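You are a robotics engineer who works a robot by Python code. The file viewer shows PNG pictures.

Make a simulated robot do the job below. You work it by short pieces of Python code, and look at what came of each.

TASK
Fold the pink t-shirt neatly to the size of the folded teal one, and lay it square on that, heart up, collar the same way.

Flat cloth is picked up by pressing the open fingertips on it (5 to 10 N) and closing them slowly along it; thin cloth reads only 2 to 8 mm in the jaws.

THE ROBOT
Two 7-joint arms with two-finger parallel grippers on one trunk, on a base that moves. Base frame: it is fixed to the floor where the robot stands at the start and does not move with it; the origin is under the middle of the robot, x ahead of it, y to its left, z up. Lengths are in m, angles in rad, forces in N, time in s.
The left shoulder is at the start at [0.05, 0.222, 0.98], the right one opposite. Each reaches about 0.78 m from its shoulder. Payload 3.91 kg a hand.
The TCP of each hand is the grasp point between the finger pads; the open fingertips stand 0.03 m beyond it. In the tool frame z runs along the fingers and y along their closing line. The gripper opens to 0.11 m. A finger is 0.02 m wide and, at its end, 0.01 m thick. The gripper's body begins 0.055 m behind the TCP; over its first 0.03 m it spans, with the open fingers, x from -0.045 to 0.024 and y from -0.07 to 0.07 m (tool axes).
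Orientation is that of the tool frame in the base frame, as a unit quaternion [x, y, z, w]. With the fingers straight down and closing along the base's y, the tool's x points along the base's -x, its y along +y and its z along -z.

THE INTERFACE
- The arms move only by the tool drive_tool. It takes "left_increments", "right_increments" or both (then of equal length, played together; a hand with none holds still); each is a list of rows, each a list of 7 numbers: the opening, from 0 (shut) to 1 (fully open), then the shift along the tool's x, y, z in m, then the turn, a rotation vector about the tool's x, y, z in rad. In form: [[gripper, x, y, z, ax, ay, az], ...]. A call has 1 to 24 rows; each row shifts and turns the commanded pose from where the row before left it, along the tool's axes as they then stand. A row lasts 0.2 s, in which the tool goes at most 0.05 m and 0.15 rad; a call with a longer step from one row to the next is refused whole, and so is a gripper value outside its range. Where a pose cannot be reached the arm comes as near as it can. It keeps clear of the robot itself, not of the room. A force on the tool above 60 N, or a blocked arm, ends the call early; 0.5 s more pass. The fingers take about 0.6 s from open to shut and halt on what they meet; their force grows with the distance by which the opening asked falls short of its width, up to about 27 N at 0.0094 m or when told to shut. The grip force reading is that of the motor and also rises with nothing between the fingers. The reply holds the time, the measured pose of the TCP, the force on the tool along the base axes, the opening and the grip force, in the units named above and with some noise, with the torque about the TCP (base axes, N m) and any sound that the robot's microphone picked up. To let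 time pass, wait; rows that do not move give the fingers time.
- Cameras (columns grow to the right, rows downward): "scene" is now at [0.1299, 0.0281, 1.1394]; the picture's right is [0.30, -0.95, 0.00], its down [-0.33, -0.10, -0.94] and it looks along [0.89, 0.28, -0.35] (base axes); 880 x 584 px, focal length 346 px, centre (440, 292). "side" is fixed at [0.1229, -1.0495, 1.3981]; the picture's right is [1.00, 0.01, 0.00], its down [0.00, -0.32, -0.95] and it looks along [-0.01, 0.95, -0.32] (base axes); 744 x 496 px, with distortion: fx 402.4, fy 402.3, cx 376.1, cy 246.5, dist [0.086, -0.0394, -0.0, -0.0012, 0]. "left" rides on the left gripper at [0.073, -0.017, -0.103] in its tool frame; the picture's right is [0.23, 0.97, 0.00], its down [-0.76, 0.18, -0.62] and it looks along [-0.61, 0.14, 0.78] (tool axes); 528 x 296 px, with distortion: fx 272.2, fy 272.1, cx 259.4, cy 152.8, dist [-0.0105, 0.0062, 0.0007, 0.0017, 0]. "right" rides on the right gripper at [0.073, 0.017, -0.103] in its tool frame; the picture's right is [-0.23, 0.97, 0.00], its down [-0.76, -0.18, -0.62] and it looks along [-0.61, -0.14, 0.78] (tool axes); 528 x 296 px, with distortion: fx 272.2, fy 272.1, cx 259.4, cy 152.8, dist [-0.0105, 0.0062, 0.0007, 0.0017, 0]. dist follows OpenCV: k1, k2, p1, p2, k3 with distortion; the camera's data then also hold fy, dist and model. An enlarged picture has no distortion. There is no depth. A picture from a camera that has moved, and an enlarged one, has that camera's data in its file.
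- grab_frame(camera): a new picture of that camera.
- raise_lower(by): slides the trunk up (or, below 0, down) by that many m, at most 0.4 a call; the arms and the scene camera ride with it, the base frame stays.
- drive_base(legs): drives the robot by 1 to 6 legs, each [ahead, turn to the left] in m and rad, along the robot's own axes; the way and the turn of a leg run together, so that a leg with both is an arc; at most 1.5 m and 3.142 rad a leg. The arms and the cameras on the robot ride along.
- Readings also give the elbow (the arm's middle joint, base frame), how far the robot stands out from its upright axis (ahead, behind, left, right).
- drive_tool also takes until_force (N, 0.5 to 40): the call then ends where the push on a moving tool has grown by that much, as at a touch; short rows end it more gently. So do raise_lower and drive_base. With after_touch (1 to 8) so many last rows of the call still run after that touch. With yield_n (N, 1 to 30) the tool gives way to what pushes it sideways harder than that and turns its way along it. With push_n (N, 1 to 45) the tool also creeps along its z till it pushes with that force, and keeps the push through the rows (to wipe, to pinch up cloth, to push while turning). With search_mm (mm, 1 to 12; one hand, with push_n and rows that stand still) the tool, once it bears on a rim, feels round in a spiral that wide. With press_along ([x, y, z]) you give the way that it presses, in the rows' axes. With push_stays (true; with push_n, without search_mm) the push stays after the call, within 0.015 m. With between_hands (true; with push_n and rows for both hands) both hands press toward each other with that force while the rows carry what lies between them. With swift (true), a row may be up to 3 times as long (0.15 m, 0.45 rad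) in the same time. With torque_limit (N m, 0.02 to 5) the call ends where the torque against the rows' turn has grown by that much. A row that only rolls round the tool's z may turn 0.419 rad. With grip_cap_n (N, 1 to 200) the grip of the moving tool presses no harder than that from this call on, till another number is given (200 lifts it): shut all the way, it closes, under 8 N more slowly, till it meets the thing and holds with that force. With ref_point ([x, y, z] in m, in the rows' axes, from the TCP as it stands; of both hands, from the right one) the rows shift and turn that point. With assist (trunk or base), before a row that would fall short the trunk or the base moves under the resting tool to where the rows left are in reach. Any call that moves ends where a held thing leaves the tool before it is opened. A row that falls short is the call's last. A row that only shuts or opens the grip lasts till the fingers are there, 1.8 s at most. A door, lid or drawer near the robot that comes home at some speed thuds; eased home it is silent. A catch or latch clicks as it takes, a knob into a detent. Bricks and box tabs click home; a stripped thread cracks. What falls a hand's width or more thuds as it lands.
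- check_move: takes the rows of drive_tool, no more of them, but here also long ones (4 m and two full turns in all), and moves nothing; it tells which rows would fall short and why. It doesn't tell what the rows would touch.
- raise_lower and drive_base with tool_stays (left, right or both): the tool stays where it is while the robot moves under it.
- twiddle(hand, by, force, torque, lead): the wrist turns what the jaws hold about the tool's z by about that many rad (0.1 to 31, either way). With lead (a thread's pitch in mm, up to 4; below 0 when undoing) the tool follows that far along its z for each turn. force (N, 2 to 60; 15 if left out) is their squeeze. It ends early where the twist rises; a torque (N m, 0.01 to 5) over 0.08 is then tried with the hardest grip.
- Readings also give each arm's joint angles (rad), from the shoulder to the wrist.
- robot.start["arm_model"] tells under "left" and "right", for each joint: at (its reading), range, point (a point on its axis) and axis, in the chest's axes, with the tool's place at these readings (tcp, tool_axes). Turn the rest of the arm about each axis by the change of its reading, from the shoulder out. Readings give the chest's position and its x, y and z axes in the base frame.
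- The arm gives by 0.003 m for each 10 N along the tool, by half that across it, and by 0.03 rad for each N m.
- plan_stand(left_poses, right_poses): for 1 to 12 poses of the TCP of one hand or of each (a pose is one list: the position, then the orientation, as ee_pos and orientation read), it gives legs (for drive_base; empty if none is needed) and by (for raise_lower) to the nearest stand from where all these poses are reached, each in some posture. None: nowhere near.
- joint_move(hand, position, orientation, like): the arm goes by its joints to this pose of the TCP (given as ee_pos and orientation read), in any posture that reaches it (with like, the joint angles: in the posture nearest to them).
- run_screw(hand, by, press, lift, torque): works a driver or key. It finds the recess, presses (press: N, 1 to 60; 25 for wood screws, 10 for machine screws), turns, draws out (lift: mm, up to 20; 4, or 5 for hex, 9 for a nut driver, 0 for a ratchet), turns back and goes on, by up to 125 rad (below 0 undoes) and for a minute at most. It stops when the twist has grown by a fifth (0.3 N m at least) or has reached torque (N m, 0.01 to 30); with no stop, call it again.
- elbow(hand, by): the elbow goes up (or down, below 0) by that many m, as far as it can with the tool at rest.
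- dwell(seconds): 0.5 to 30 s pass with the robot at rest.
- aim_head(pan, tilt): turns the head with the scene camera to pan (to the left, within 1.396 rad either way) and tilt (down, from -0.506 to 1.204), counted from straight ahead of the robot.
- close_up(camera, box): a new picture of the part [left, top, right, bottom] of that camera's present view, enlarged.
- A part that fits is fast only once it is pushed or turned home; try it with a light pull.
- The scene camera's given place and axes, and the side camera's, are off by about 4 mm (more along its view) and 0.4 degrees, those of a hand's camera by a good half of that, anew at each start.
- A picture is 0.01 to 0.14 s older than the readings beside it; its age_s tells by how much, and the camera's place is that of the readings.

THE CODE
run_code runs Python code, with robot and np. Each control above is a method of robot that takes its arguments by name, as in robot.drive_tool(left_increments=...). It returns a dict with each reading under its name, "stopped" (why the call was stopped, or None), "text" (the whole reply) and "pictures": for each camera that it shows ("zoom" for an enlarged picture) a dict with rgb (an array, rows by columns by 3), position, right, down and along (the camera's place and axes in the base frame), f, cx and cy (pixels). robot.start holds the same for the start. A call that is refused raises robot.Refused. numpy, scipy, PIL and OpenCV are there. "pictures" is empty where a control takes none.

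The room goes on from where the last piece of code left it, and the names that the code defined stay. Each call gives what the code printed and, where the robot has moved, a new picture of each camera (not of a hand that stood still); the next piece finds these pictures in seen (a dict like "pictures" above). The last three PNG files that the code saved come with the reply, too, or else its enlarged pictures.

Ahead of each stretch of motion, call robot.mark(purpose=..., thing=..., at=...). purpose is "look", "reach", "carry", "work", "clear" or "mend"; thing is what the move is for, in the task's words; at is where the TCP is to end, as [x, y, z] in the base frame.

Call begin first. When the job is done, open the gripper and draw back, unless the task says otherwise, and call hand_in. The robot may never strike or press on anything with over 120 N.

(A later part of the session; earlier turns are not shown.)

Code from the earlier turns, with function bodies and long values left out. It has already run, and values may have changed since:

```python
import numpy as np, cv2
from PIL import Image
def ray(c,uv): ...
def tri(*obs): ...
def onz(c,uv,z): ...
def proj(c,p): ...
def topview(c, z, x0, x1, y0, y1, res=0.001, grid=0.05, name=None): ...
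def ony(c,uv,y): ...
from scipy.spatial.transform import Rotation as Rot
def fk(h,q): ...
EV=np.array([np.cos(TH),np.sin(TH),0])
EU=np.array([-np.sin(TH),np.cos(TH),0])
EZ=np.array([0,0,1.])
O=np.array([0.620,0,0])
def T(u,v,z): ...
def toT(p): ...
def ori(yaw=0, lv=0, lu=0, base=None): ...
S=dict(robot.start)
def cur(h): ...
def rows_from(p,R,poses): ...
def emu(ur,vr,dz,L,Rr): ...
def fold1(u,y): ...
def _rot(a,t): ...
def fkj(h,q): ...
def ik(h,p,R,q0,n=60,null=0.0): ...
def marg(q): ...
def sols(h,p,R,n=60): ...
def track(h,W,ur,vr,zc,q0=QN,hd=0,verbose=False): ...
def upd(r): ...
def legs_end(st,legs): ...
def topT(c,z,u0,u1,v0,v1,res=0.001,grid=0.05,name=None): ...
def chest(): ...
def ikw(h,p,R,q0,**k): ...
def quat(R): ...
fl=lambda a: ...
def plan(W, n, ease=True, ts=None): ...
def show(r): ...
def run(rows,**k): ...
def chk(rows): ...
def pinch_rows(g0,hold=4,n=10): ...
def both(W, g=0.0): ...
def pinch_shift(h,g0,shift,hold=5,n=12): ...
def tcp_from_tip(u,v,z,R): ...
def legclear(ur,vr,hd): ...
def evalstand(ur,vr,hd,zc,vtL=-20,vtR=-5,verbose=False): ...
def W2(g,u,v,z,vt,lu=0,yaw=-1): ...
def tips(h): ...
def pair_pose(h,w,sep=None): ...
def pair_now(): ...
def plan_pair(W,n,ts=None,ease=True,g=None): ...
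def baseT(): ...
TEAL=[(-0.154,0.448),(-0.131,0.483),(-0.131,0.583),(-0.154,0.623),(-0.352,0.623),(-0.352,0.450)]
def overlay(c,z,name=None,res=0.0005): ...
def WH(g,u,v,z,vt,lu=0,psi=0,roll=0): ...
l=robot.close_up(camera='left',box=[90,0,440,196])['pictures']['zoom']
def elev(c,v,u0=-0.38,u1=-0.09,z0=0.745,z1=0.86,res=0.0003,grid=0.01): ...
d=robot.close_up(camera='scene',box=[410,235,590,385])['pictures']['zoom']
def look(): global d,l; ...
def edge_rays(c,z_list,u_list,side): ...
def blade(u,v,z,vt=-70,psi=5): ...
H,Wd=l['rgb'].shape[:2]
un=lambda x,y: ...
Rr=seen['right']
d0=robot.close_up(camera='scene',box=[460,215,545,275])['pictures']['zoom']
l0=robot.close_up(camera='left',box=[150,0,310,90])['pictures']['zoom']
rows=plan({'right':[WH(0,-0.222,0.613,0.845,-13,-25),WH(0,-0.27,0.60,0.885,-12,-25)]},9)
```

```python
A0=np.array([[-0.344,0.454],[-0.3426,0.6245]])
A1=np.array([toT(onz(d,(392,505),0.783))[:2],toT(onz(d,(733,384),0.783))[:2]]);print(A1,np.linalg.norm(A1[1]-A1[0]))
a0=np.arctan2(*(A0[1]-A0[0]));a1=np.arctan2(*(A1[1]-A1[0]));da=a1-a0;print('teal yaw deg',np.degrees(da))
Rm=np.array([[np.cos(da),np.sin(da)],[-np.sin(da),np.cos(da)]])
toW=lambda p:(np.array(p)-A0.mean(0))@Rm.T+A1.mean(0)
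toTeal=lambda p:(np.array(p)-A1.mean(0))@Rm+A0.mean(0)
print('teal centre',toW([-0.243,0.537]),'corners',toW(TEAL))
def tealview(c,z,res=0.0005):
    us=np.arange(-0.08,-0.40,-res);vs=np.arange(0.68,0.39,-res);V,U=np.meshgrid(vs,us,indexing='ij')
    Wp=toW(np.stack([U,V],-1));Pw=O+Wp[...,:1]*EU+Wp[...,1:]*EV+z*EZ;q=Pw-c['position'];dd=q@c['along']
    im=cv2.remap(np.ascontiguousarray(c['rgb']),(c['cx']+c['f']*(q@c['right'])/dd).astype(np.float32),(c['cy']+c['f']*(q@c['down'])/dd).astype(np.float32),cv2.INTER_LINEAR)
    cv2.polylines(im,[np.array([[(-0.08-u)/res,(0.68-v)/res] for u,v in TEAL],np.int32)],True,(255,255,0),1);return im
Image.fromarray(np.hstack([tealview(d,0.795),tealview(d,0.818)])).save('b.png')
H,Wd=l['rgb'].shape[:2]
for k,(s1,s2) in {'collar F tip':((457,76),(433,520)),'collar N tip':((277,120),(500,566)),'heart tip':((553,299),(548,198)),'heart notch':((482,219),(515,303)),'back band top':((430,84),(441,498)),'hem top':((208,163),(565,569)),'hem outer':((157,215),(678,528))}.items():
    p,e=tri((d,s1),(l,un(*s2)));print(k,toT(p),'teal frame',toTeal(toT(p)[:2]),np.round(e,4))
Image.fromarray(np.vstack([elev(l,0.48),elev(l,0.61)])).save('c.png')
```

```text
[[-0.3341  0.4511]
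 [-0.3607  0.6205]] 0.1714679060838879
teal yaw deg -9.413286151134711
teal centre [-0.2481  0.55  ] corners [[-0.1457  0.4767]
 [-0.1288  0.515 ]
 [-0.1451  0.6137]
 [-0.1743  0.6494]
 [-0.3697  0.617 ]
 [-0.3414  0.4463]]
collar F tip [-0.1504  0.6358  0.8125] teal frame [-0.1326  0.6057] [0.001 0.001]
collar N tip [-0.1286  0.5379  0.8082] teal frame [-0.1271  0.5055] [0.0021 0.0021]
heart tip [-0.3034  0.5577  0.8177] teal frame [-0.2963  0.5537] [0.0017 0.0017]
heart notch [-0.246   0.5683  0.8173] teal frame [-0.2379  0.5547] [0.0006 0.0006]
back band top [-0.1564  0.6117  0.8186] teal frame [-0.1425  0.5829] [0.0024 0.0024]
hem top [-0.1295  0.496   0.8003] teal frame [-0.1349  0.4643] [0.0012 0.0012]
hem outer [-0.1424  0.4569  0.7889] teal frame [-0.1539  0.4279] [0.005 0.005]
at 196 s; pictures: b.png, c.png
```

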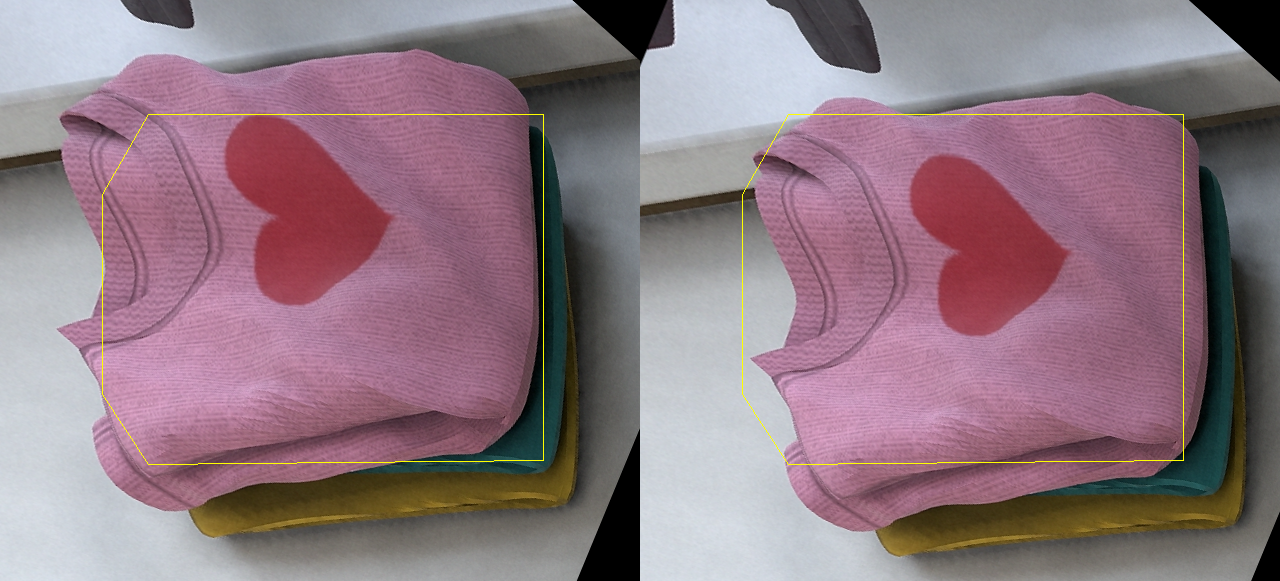

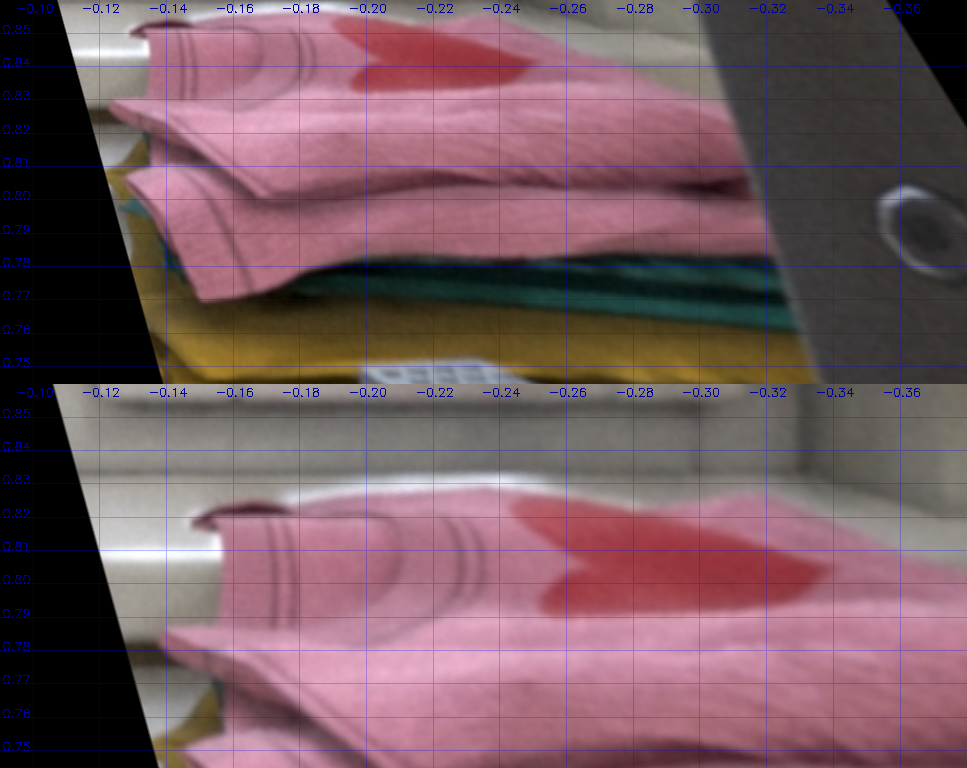

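```python
def prong(g,u,v,z,vt=-76,psi=-4):
    R=Rot.from_euler('z',psi,degrees=True).as_matrix()@ori(-180,vt,0);return (g,T(u,v,z)-0.03*R[:,2],R)
WL=[prong(0.6,-0.17,0.375,0.845),prong(0.33,-0.172,0.39,0.812)]
WR=[WH(0,-0.375,0.598,0.868,-8,-30),WH(0,-0.40,0.596,0.82,-5,-30),WH(0,-0.39,0.596,0.783,-5,-30)]
print(chk({'left_increments':rows_from(*cur('left'),WL+[prong(0.33,-0.176,0.45,0.795),prong(0.33,-0.18,0.49,0.806)])}))
robot.mark(purpose='mend',thing='teal t-shirt',at=fl(T(-0.375,0.594,0.809)))
rows=plan({'left':WL,'right':WR},19)
if chk(rows):
    r=run(rows);print(toT(S['right_elbow']))
    rows=plan({'right':[WH(0,-0.360,0.596,0.782,-5,-30)]},9)
    r=run(rows,until_force=10);print(tips('right'))
look()
Image.fromarray(np.hstack([overlay(d,0.76),overlay(d,0.783),overlay(d,0.815)])).save('b.png')
```

```text
every row is in reach
True
every row is in reach
t 199.8 stopped None
left [-0.17    0.3618  0.819 ] F [0.2, 0.2, 3.0] open 0.036 gf 0.0 q [ 0.79  0.52 -1.12  1.13 -0.64  0.52 -1.68]
right [-0.4047  0.593   0.8087] F [-0.2, 0.9, 0.5] open 0.0 gf 20.4 q [ 0.87  1.02 -1.21  1.78  0.96 -0.91  1.85]
["left joints allow a turn about the tool's z of: [1.571, -5.76]", "right joints allow a turn about the tool's z of: [1.222, -5.411]", 'stops so far: 1']
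[-0.7813  0.6045  1.028 ]
t 201.8 stopped None
left [-0.1698  0.3615  0.819 ] F [0.2, 0.3, 2.9] open 0.036 gf 0.2 q [ 0.8   0.52 -1.13  1.14 -0.64  0.52 -1.68]
right [-0.3755  0.5935  0.8084] F [0.4, 0.9, -0.3] open 0.0 gf 19.4 q [ 0.91  0.92 -1.2   1.68  0.97 -0.94  1.82]
["right joints allow a turn about the tool's z of: [2.443, -5.411]", 'stops so far: 1']
[-0.3607  0.5961  0.7825]
at 202 s; pictures: scene, right, left, side, a.png, c.png, b.png
```

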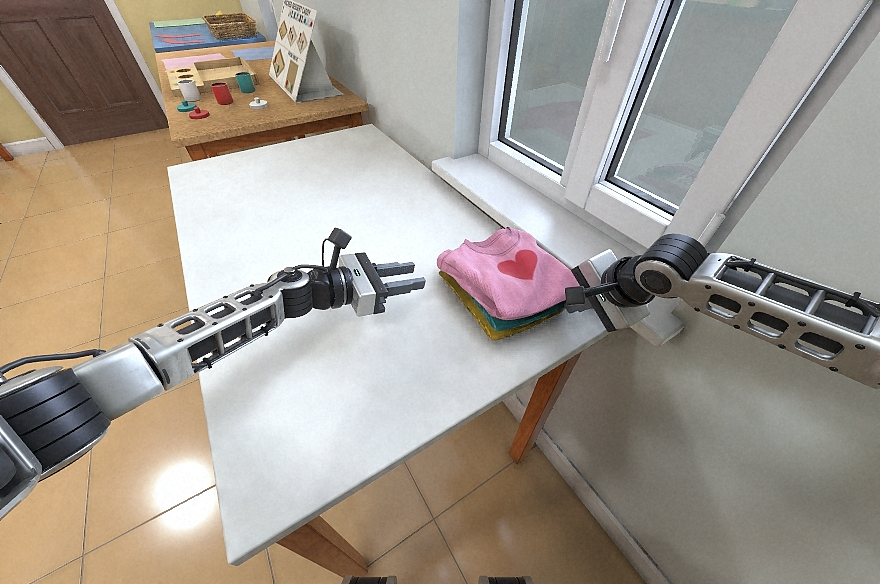

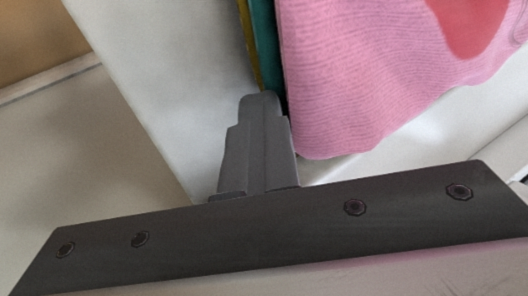

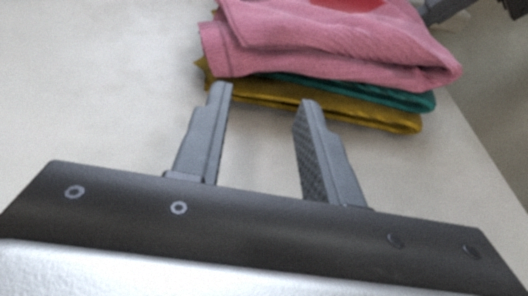

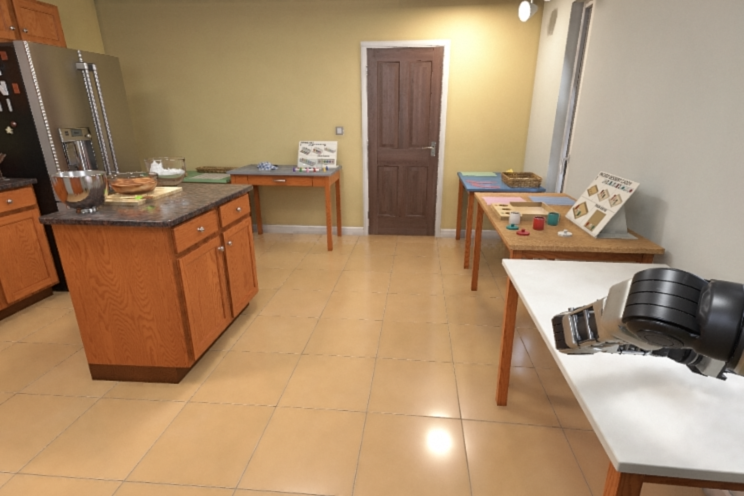

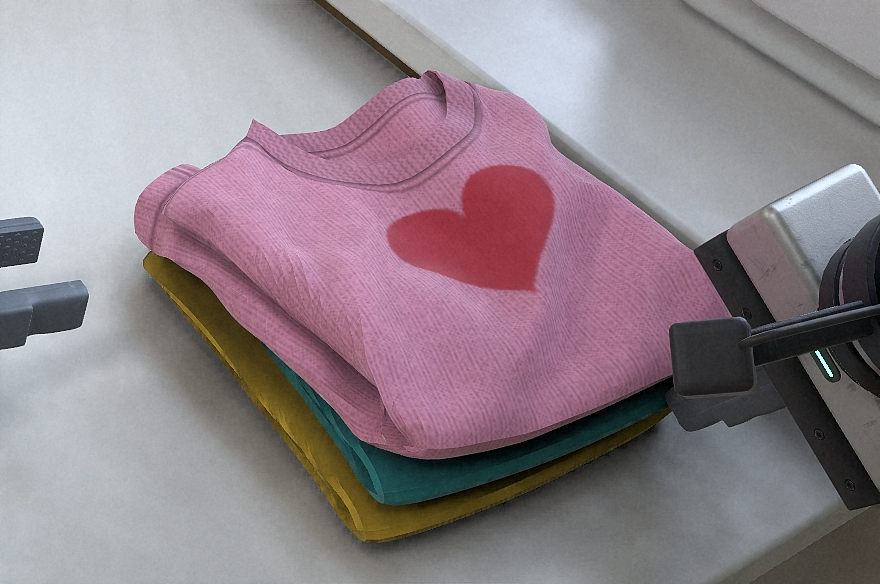

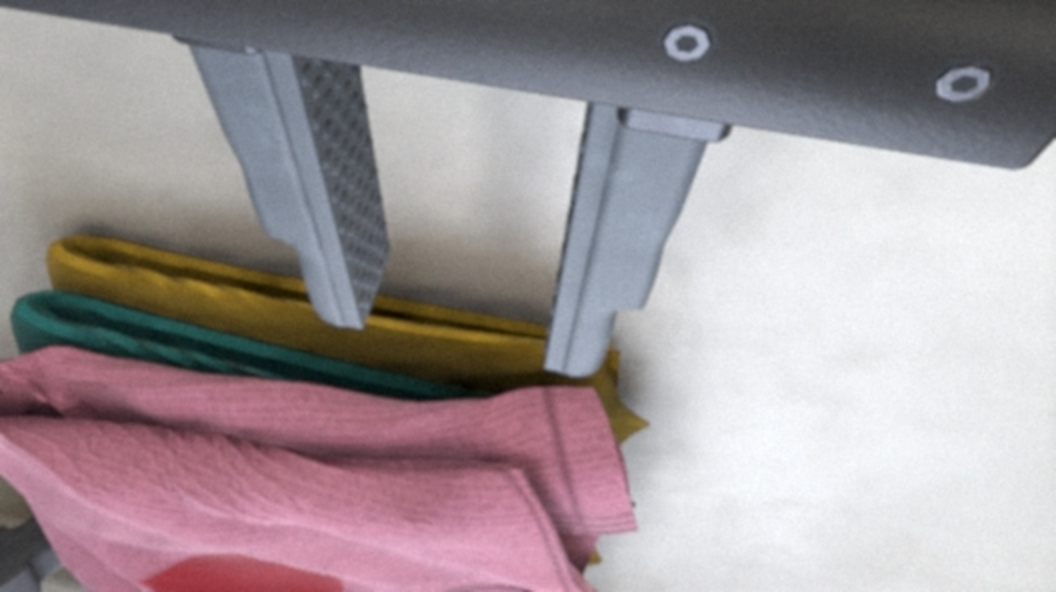

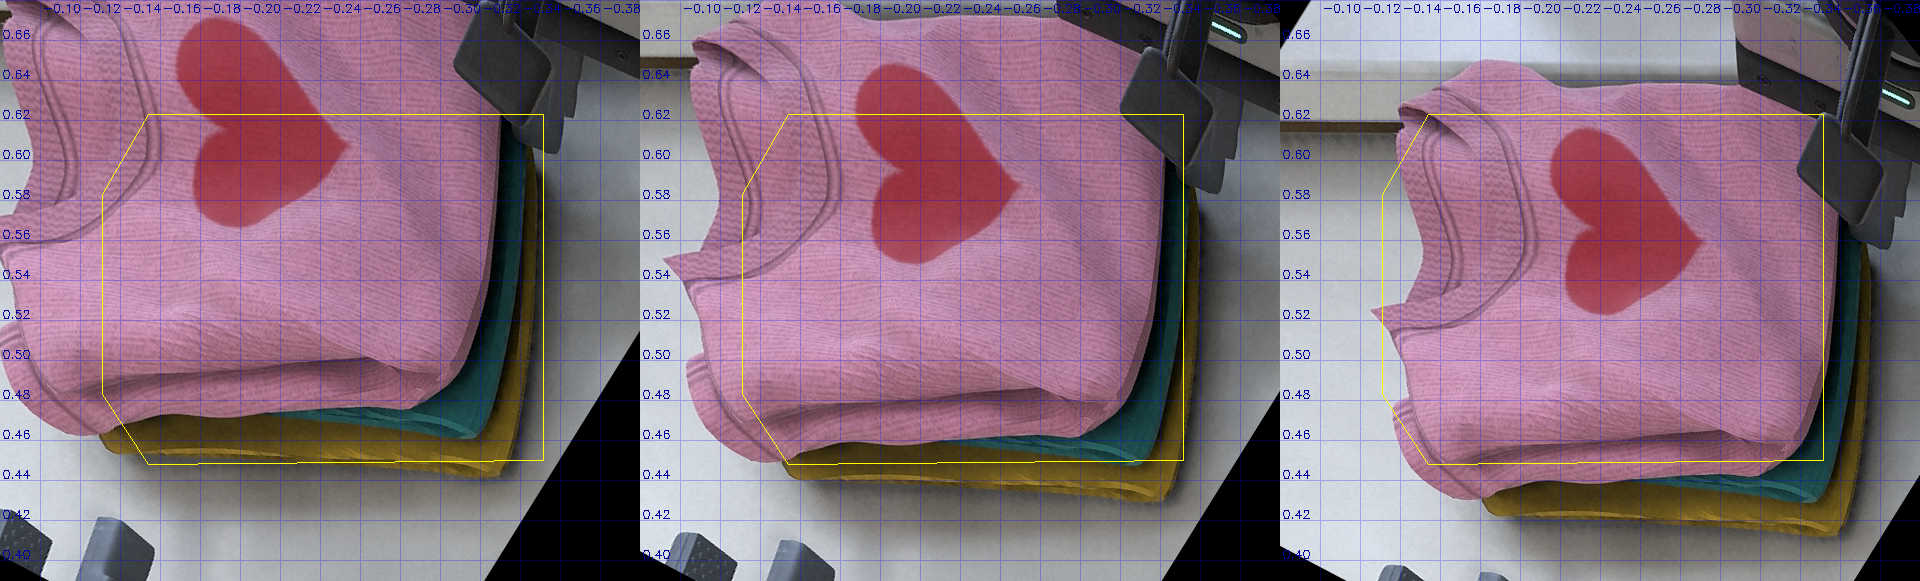

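```python
print(toT(S['left_elbow']))
robot.mark(purpose='mend',thing='near edge of the pink t-shirt',at=fl(T(-0.171,0.461,0.814)))
rows=plan({'left':[prong(0.33,-0.170,0.432,0.796,psi=-6),prong(0.33,-0.170,0.448,0.797,psi=-6),prong(0.33,-0.171,0.461,0.8065,psi=-6),prong(0.33,-0.174,0.490,0.8075,psi=-6)]},22,ts=[0.25,0.4,0.62,1])
if chk(rows): r=run(rows);print(tips('left'))
look()
Image.fromarray(np.hstack([overlay(d,0.783),overlay(d,0.815)])).save('b.png')
l=robot.close_up(camera='left',box=[120,0,528,228])['pictures']['zoom'];Image.fromarray(l['rgb']).resize((1056,592),Image.LANCZOS).save('c.png')
```

```text
[-0.2957 -0.0604  0.952 ]
every row is in reach
t 206.5 stopped None
left [-0.1705  0.4601  0.8149] F [1.1, -0.1, 2.5] open 0.036 gf 0.1 q [ 0.94  0.13 -1.1   0.6  -0.65  0.66 -1.78]
right [-0.3755  0.5936  0.8084] F [0.5, 1.4, -0.3] open 0.0 gf 20.1 q [ 0.91  0.92 -1.2   1.68  0.97 -0.94  1.82]
["left joints allow a turn about the tool's z of: [1.222, -5.236]", 'stops so far: 1']
[-0.1734  0.4891  0.8077]
at 206 s; pictures: scene, left, side, a.png, b.png, c.png
```

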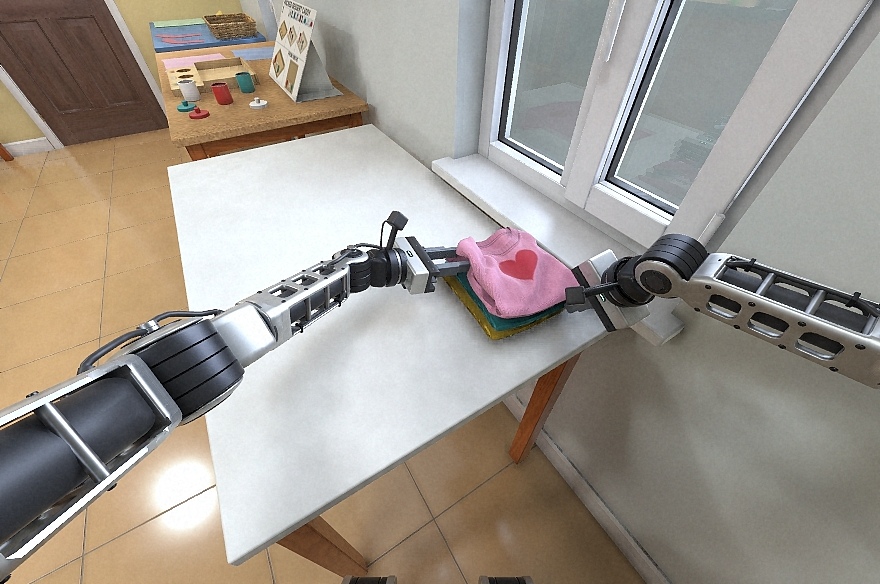

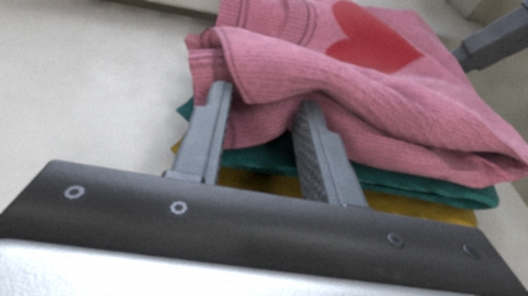

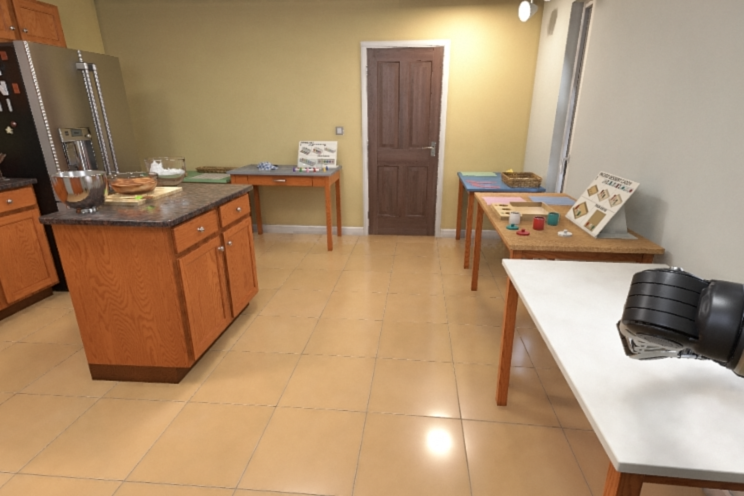

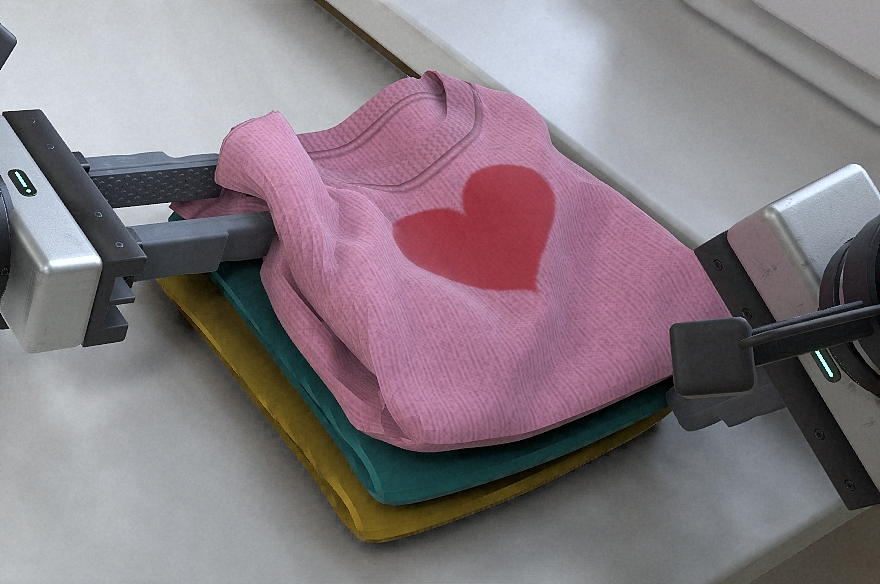

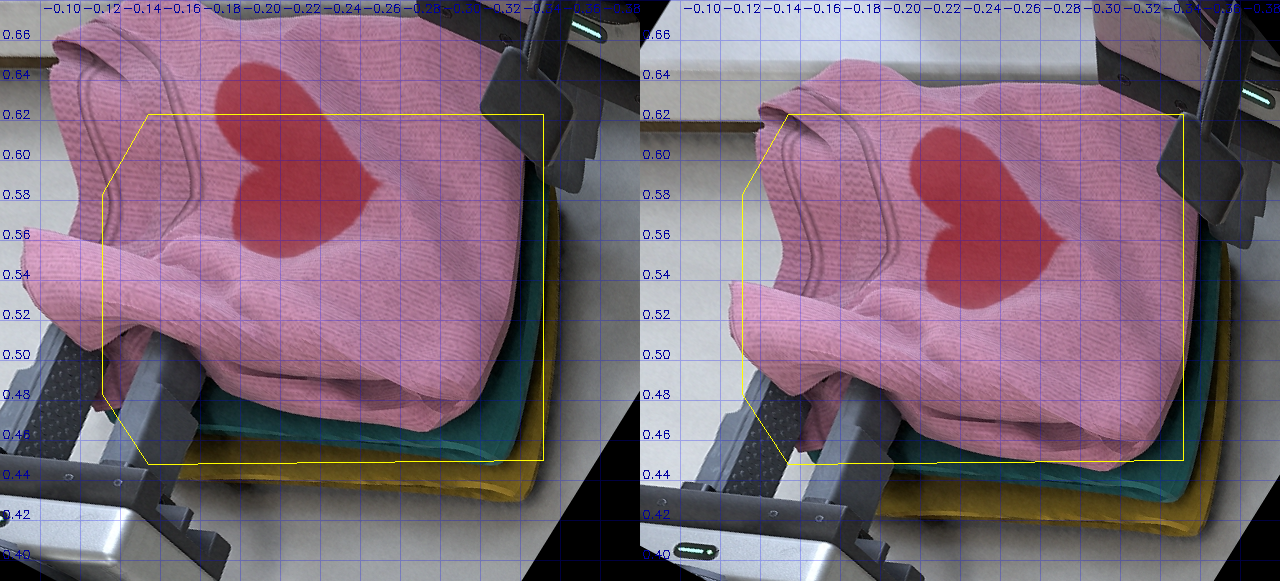

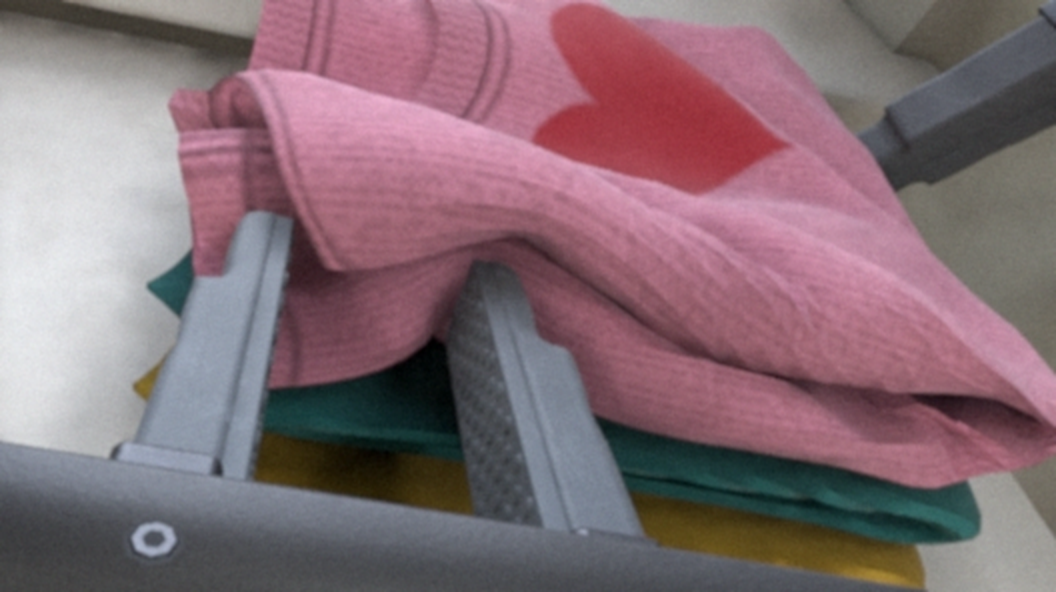

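```python
robot.mark(purpose='clear',thing='pink t-shirt',at=fl(T(-0.18,0.33,0.86)))
WL=[prong(0.33,-0.172,0.478,0.8115,psi=-6),prong(0.33,-0.170,0.44,0.816,psi=-6),prong(0.5,-0.172,0.39,0.83,psi=-6),prong(1.0,-0.19,0.33,0.855,vt=-70,psi=-6)]
WR=[WH(0,-0.372,0.596,0.785,-5,-30),WH(0,-0.395,0.595,0.815,-5,-30),WH(0.4,-0.405,0.59,0.87,-6,-28),WH(1.0,-0.39,0.585,0.93,-8,-25)]
rows=plan({'left':WL,'right':WR},21,ts=[0.2,0.48,0.72,1])
if chk(rows): r=run(rows);print(toT(S['right_elbow']))
look()
A1=np.array([toT(onz(d,(378,497),0.783))[:2],toT(onz(d,(712,381),0.783))[:2]])
Image.fromarray(np.hstack([overlay(d,0.783),overlay(d,0.815)])).save('b.png')
l=robot.close_up(camera='left',box=[150,0,470,180])['pictures']['zoom'];Image.fromarray(l['rgb']).resize((1056,592),Image.LANCZOS).save('c.png')
```

```text
every row is in reach
t 211.1 stopped None
left [-0.1867  0.3025  0.8656] F [3.2, 0.2, 1.0] open 0.11 gf 0.1 q [ 0.95  0.83 -1.33  1.52 -0.7   0.42 -1.39]
right [-0.402   0.5809  0.9561] F [0.1, -0.6, 0.7] open 0.1097 gf 0.1 q [ 1.2   1.02 -1.12  1.93  1.17 -1.38  1.9 ]
["left joints allow a turn about the tool's z of: [1.92, -5.76]", "right joints allow a turn about the tool's z of: [1.571, -4.887]", 'stops so far: 1']
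[-0.7588  0.6195  1.077 ]
at 211 s; pictures: scene, right, left, side, a.png, b.png, c.png
```

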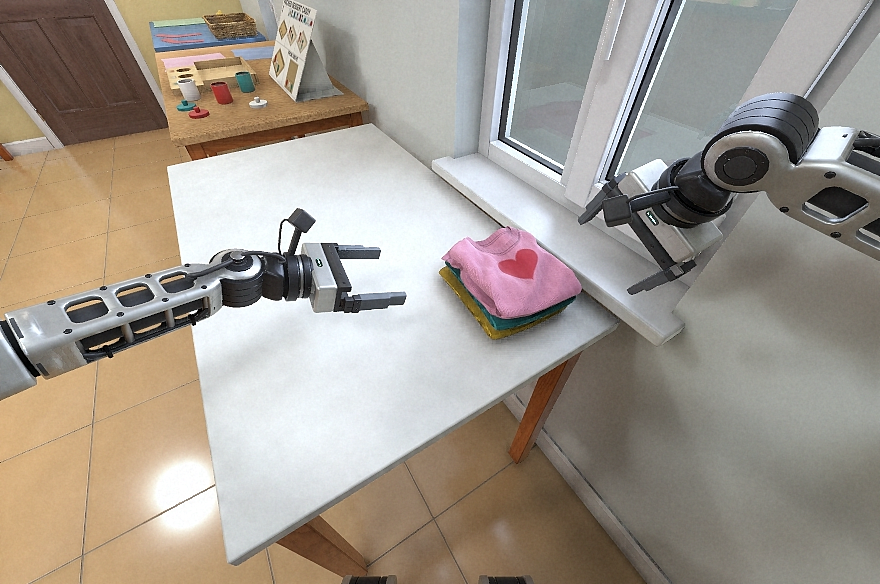

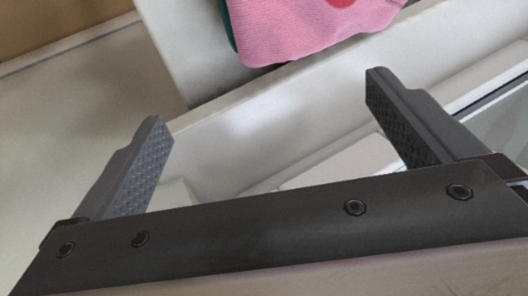

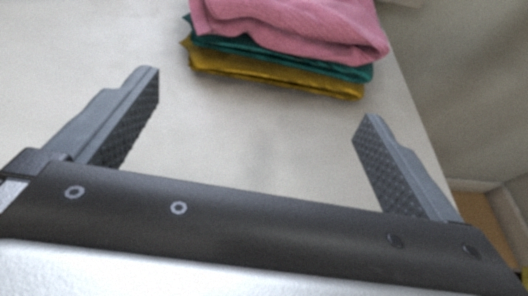

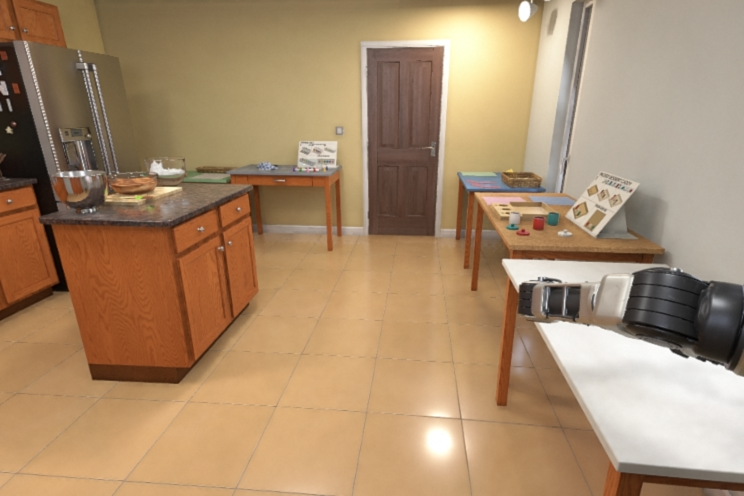

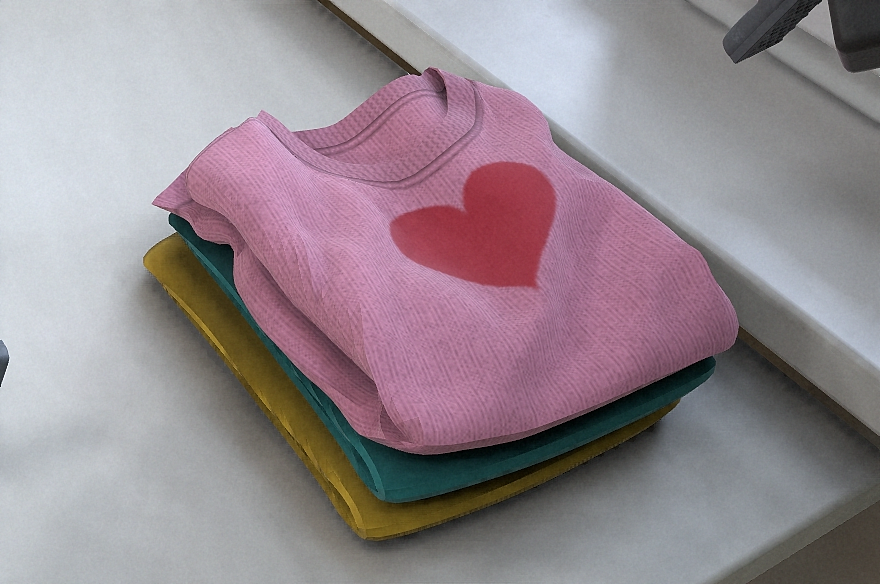

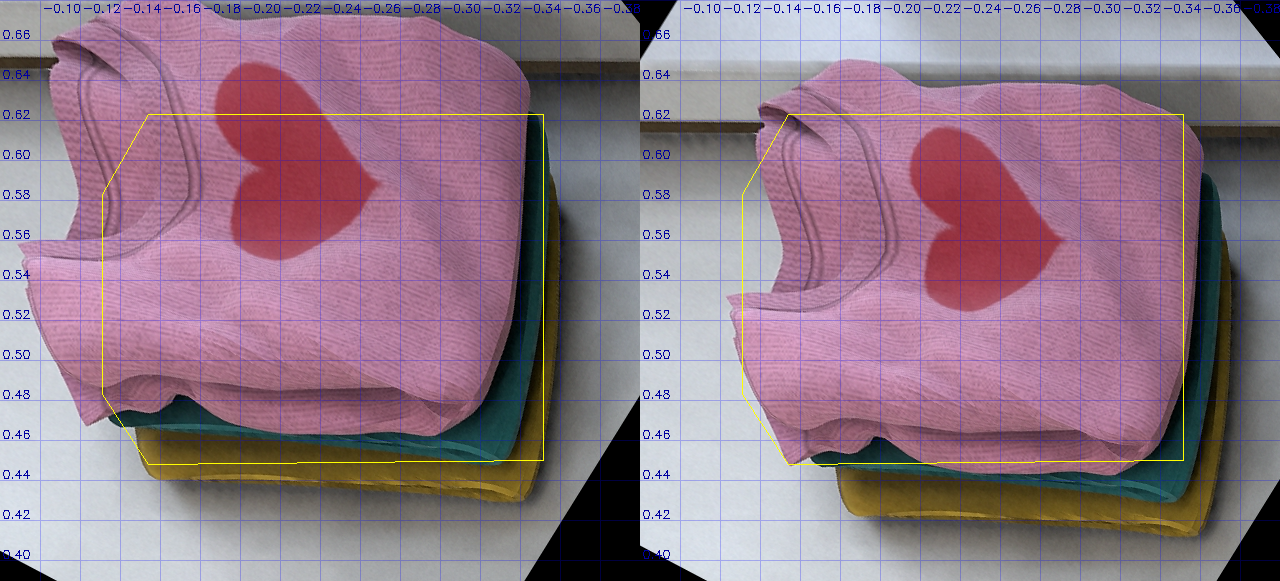

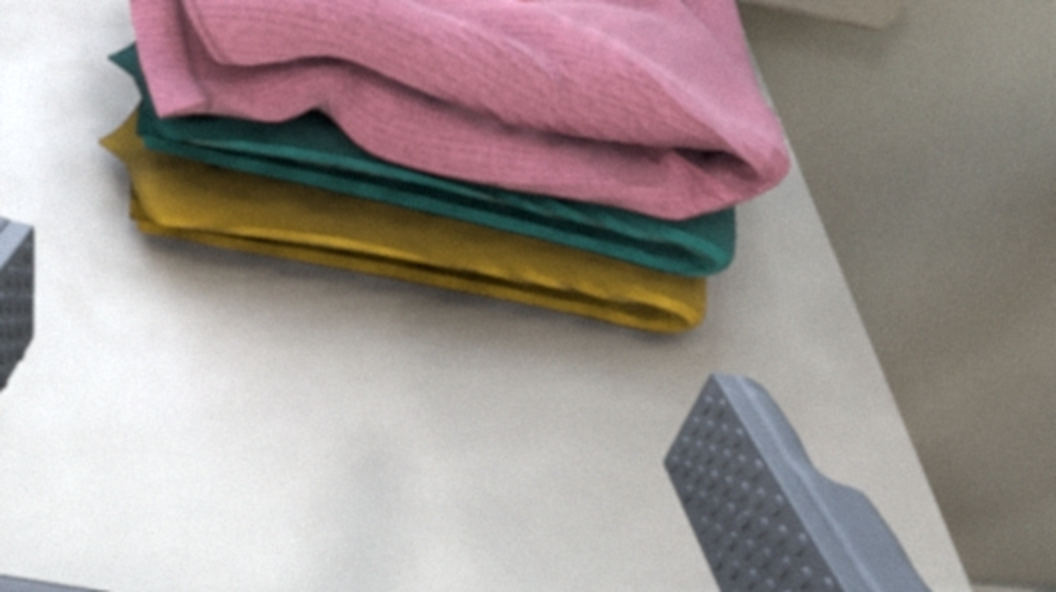

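```python
prev=d['rgb'].copy()
r=upd(robot.dwell(seconds=3))
d=robot.close_up(camera='scene',box=[420,210,600,350])['pictures']['zoom'];Image.fromarray(d['rgb']).save('a.png')
print('change',np.abs(cv2.GaussianBlur(prev,(7,7),0).astype(int)-cv2.GaussianBlur(d['rgb'],(7,7),0)).mean())
A1=np.array([toT(onz(d,(380,496),0.783))[:2],toT(onz(d,(715,369),0.783))[:2]]);print(A1)
da=np.arctan2(*(A1[1]-A1[0]))-a0;Rm=np.array([[np.cos(da),np.sin(da)],[-np.sin(da),np.cos(da)]])
print('teal yaw',np.degrees(da),'centre',toW([-0.243,0.537]))
Image.fromarray(np.hstack([tealview(d,0.797),tealview(d,0.818)])).save('b.png')
for k,uv,z in(('hem corner',(152,204),0.793),('near mid',(275,345),0.797),('near nose',(385,445),0.798),('nose far',(738,335),0.808),('nose mid',(570,424),0.804),('far mid',(690,240),0.818),('far collar',(535,102),0.815),('collar N',(261,110),0.81),('collar F',(432,68),0.813),('heart tip',(537,288),0.818),('notch',(465,208),0.818)):
    print(k,toTeal(toT(onz(d,uv,z))[:2]))
print(tips('left'),tips('right'),r['left_opening'],r['right_opening'])
```

```text
change 1.0855742787463678
[[-0.3283  0.4493]
 [-0.3506  0.6197]]
teal yaw -7.924326858900389 centre [-0.2398  0.5461]
hem corner [-0.1493  0.4381]
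near mid [-0.2618  0.4467]
near nose [-0.3315  0.461 ]
nose far [-0.3465  0.6256]
nose mid [-0.3566  0.5326]
far mid [-0.2967  0.6364]
far collar [-0.1792  0.6351]
collar N [-0.1234  0.5098]
collar F [-0.1309  0.6051]
heart tip [-0.2949  0.5558]
notch [-0.237   0.5562]
[-0.1897  0.3306  0.8552] [-0.3897  0.5855  0.9296] 0.11 0.1097
at 214 s; pictures: scene, side, a.png, b.png
```

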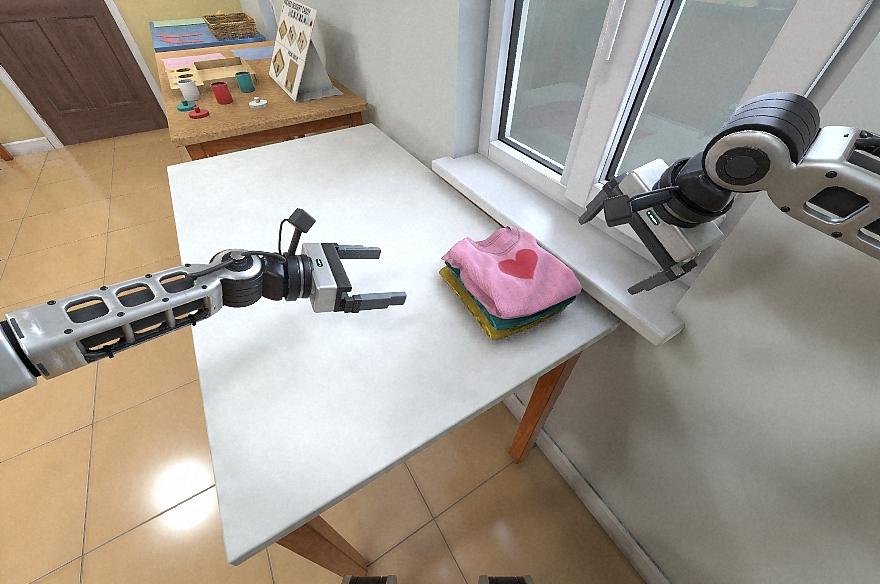

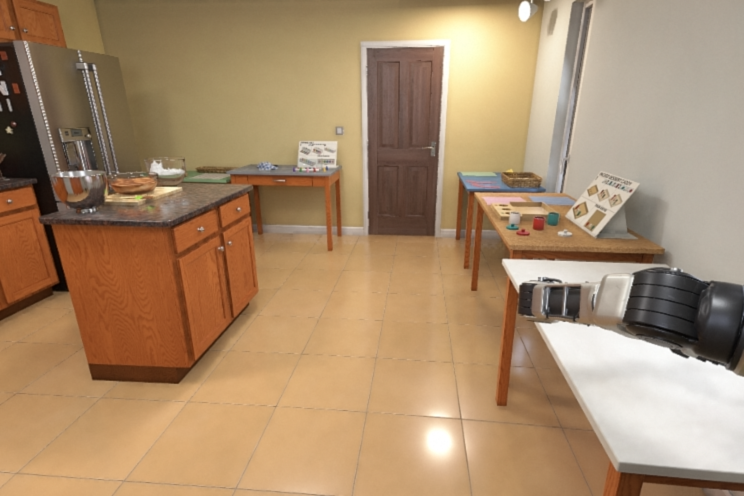

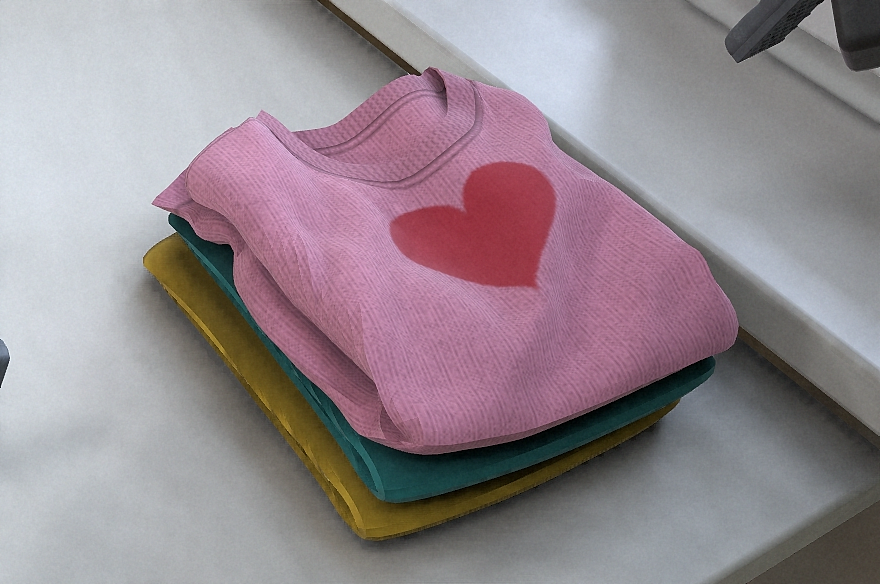

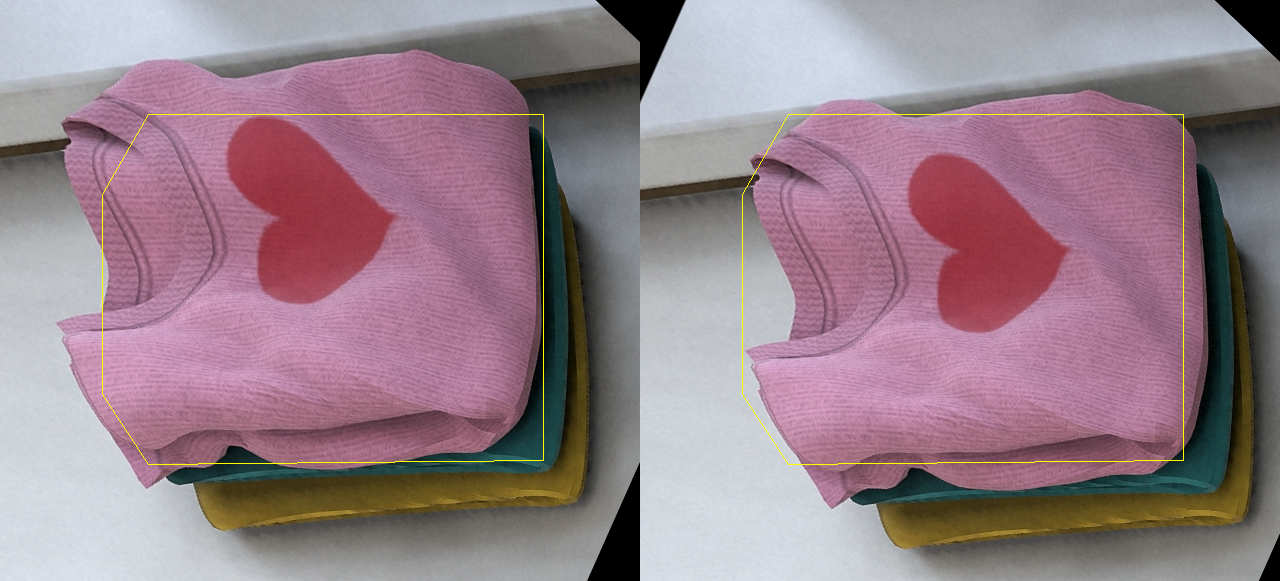

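Request:
hand_in()

```text
Handed in.
```

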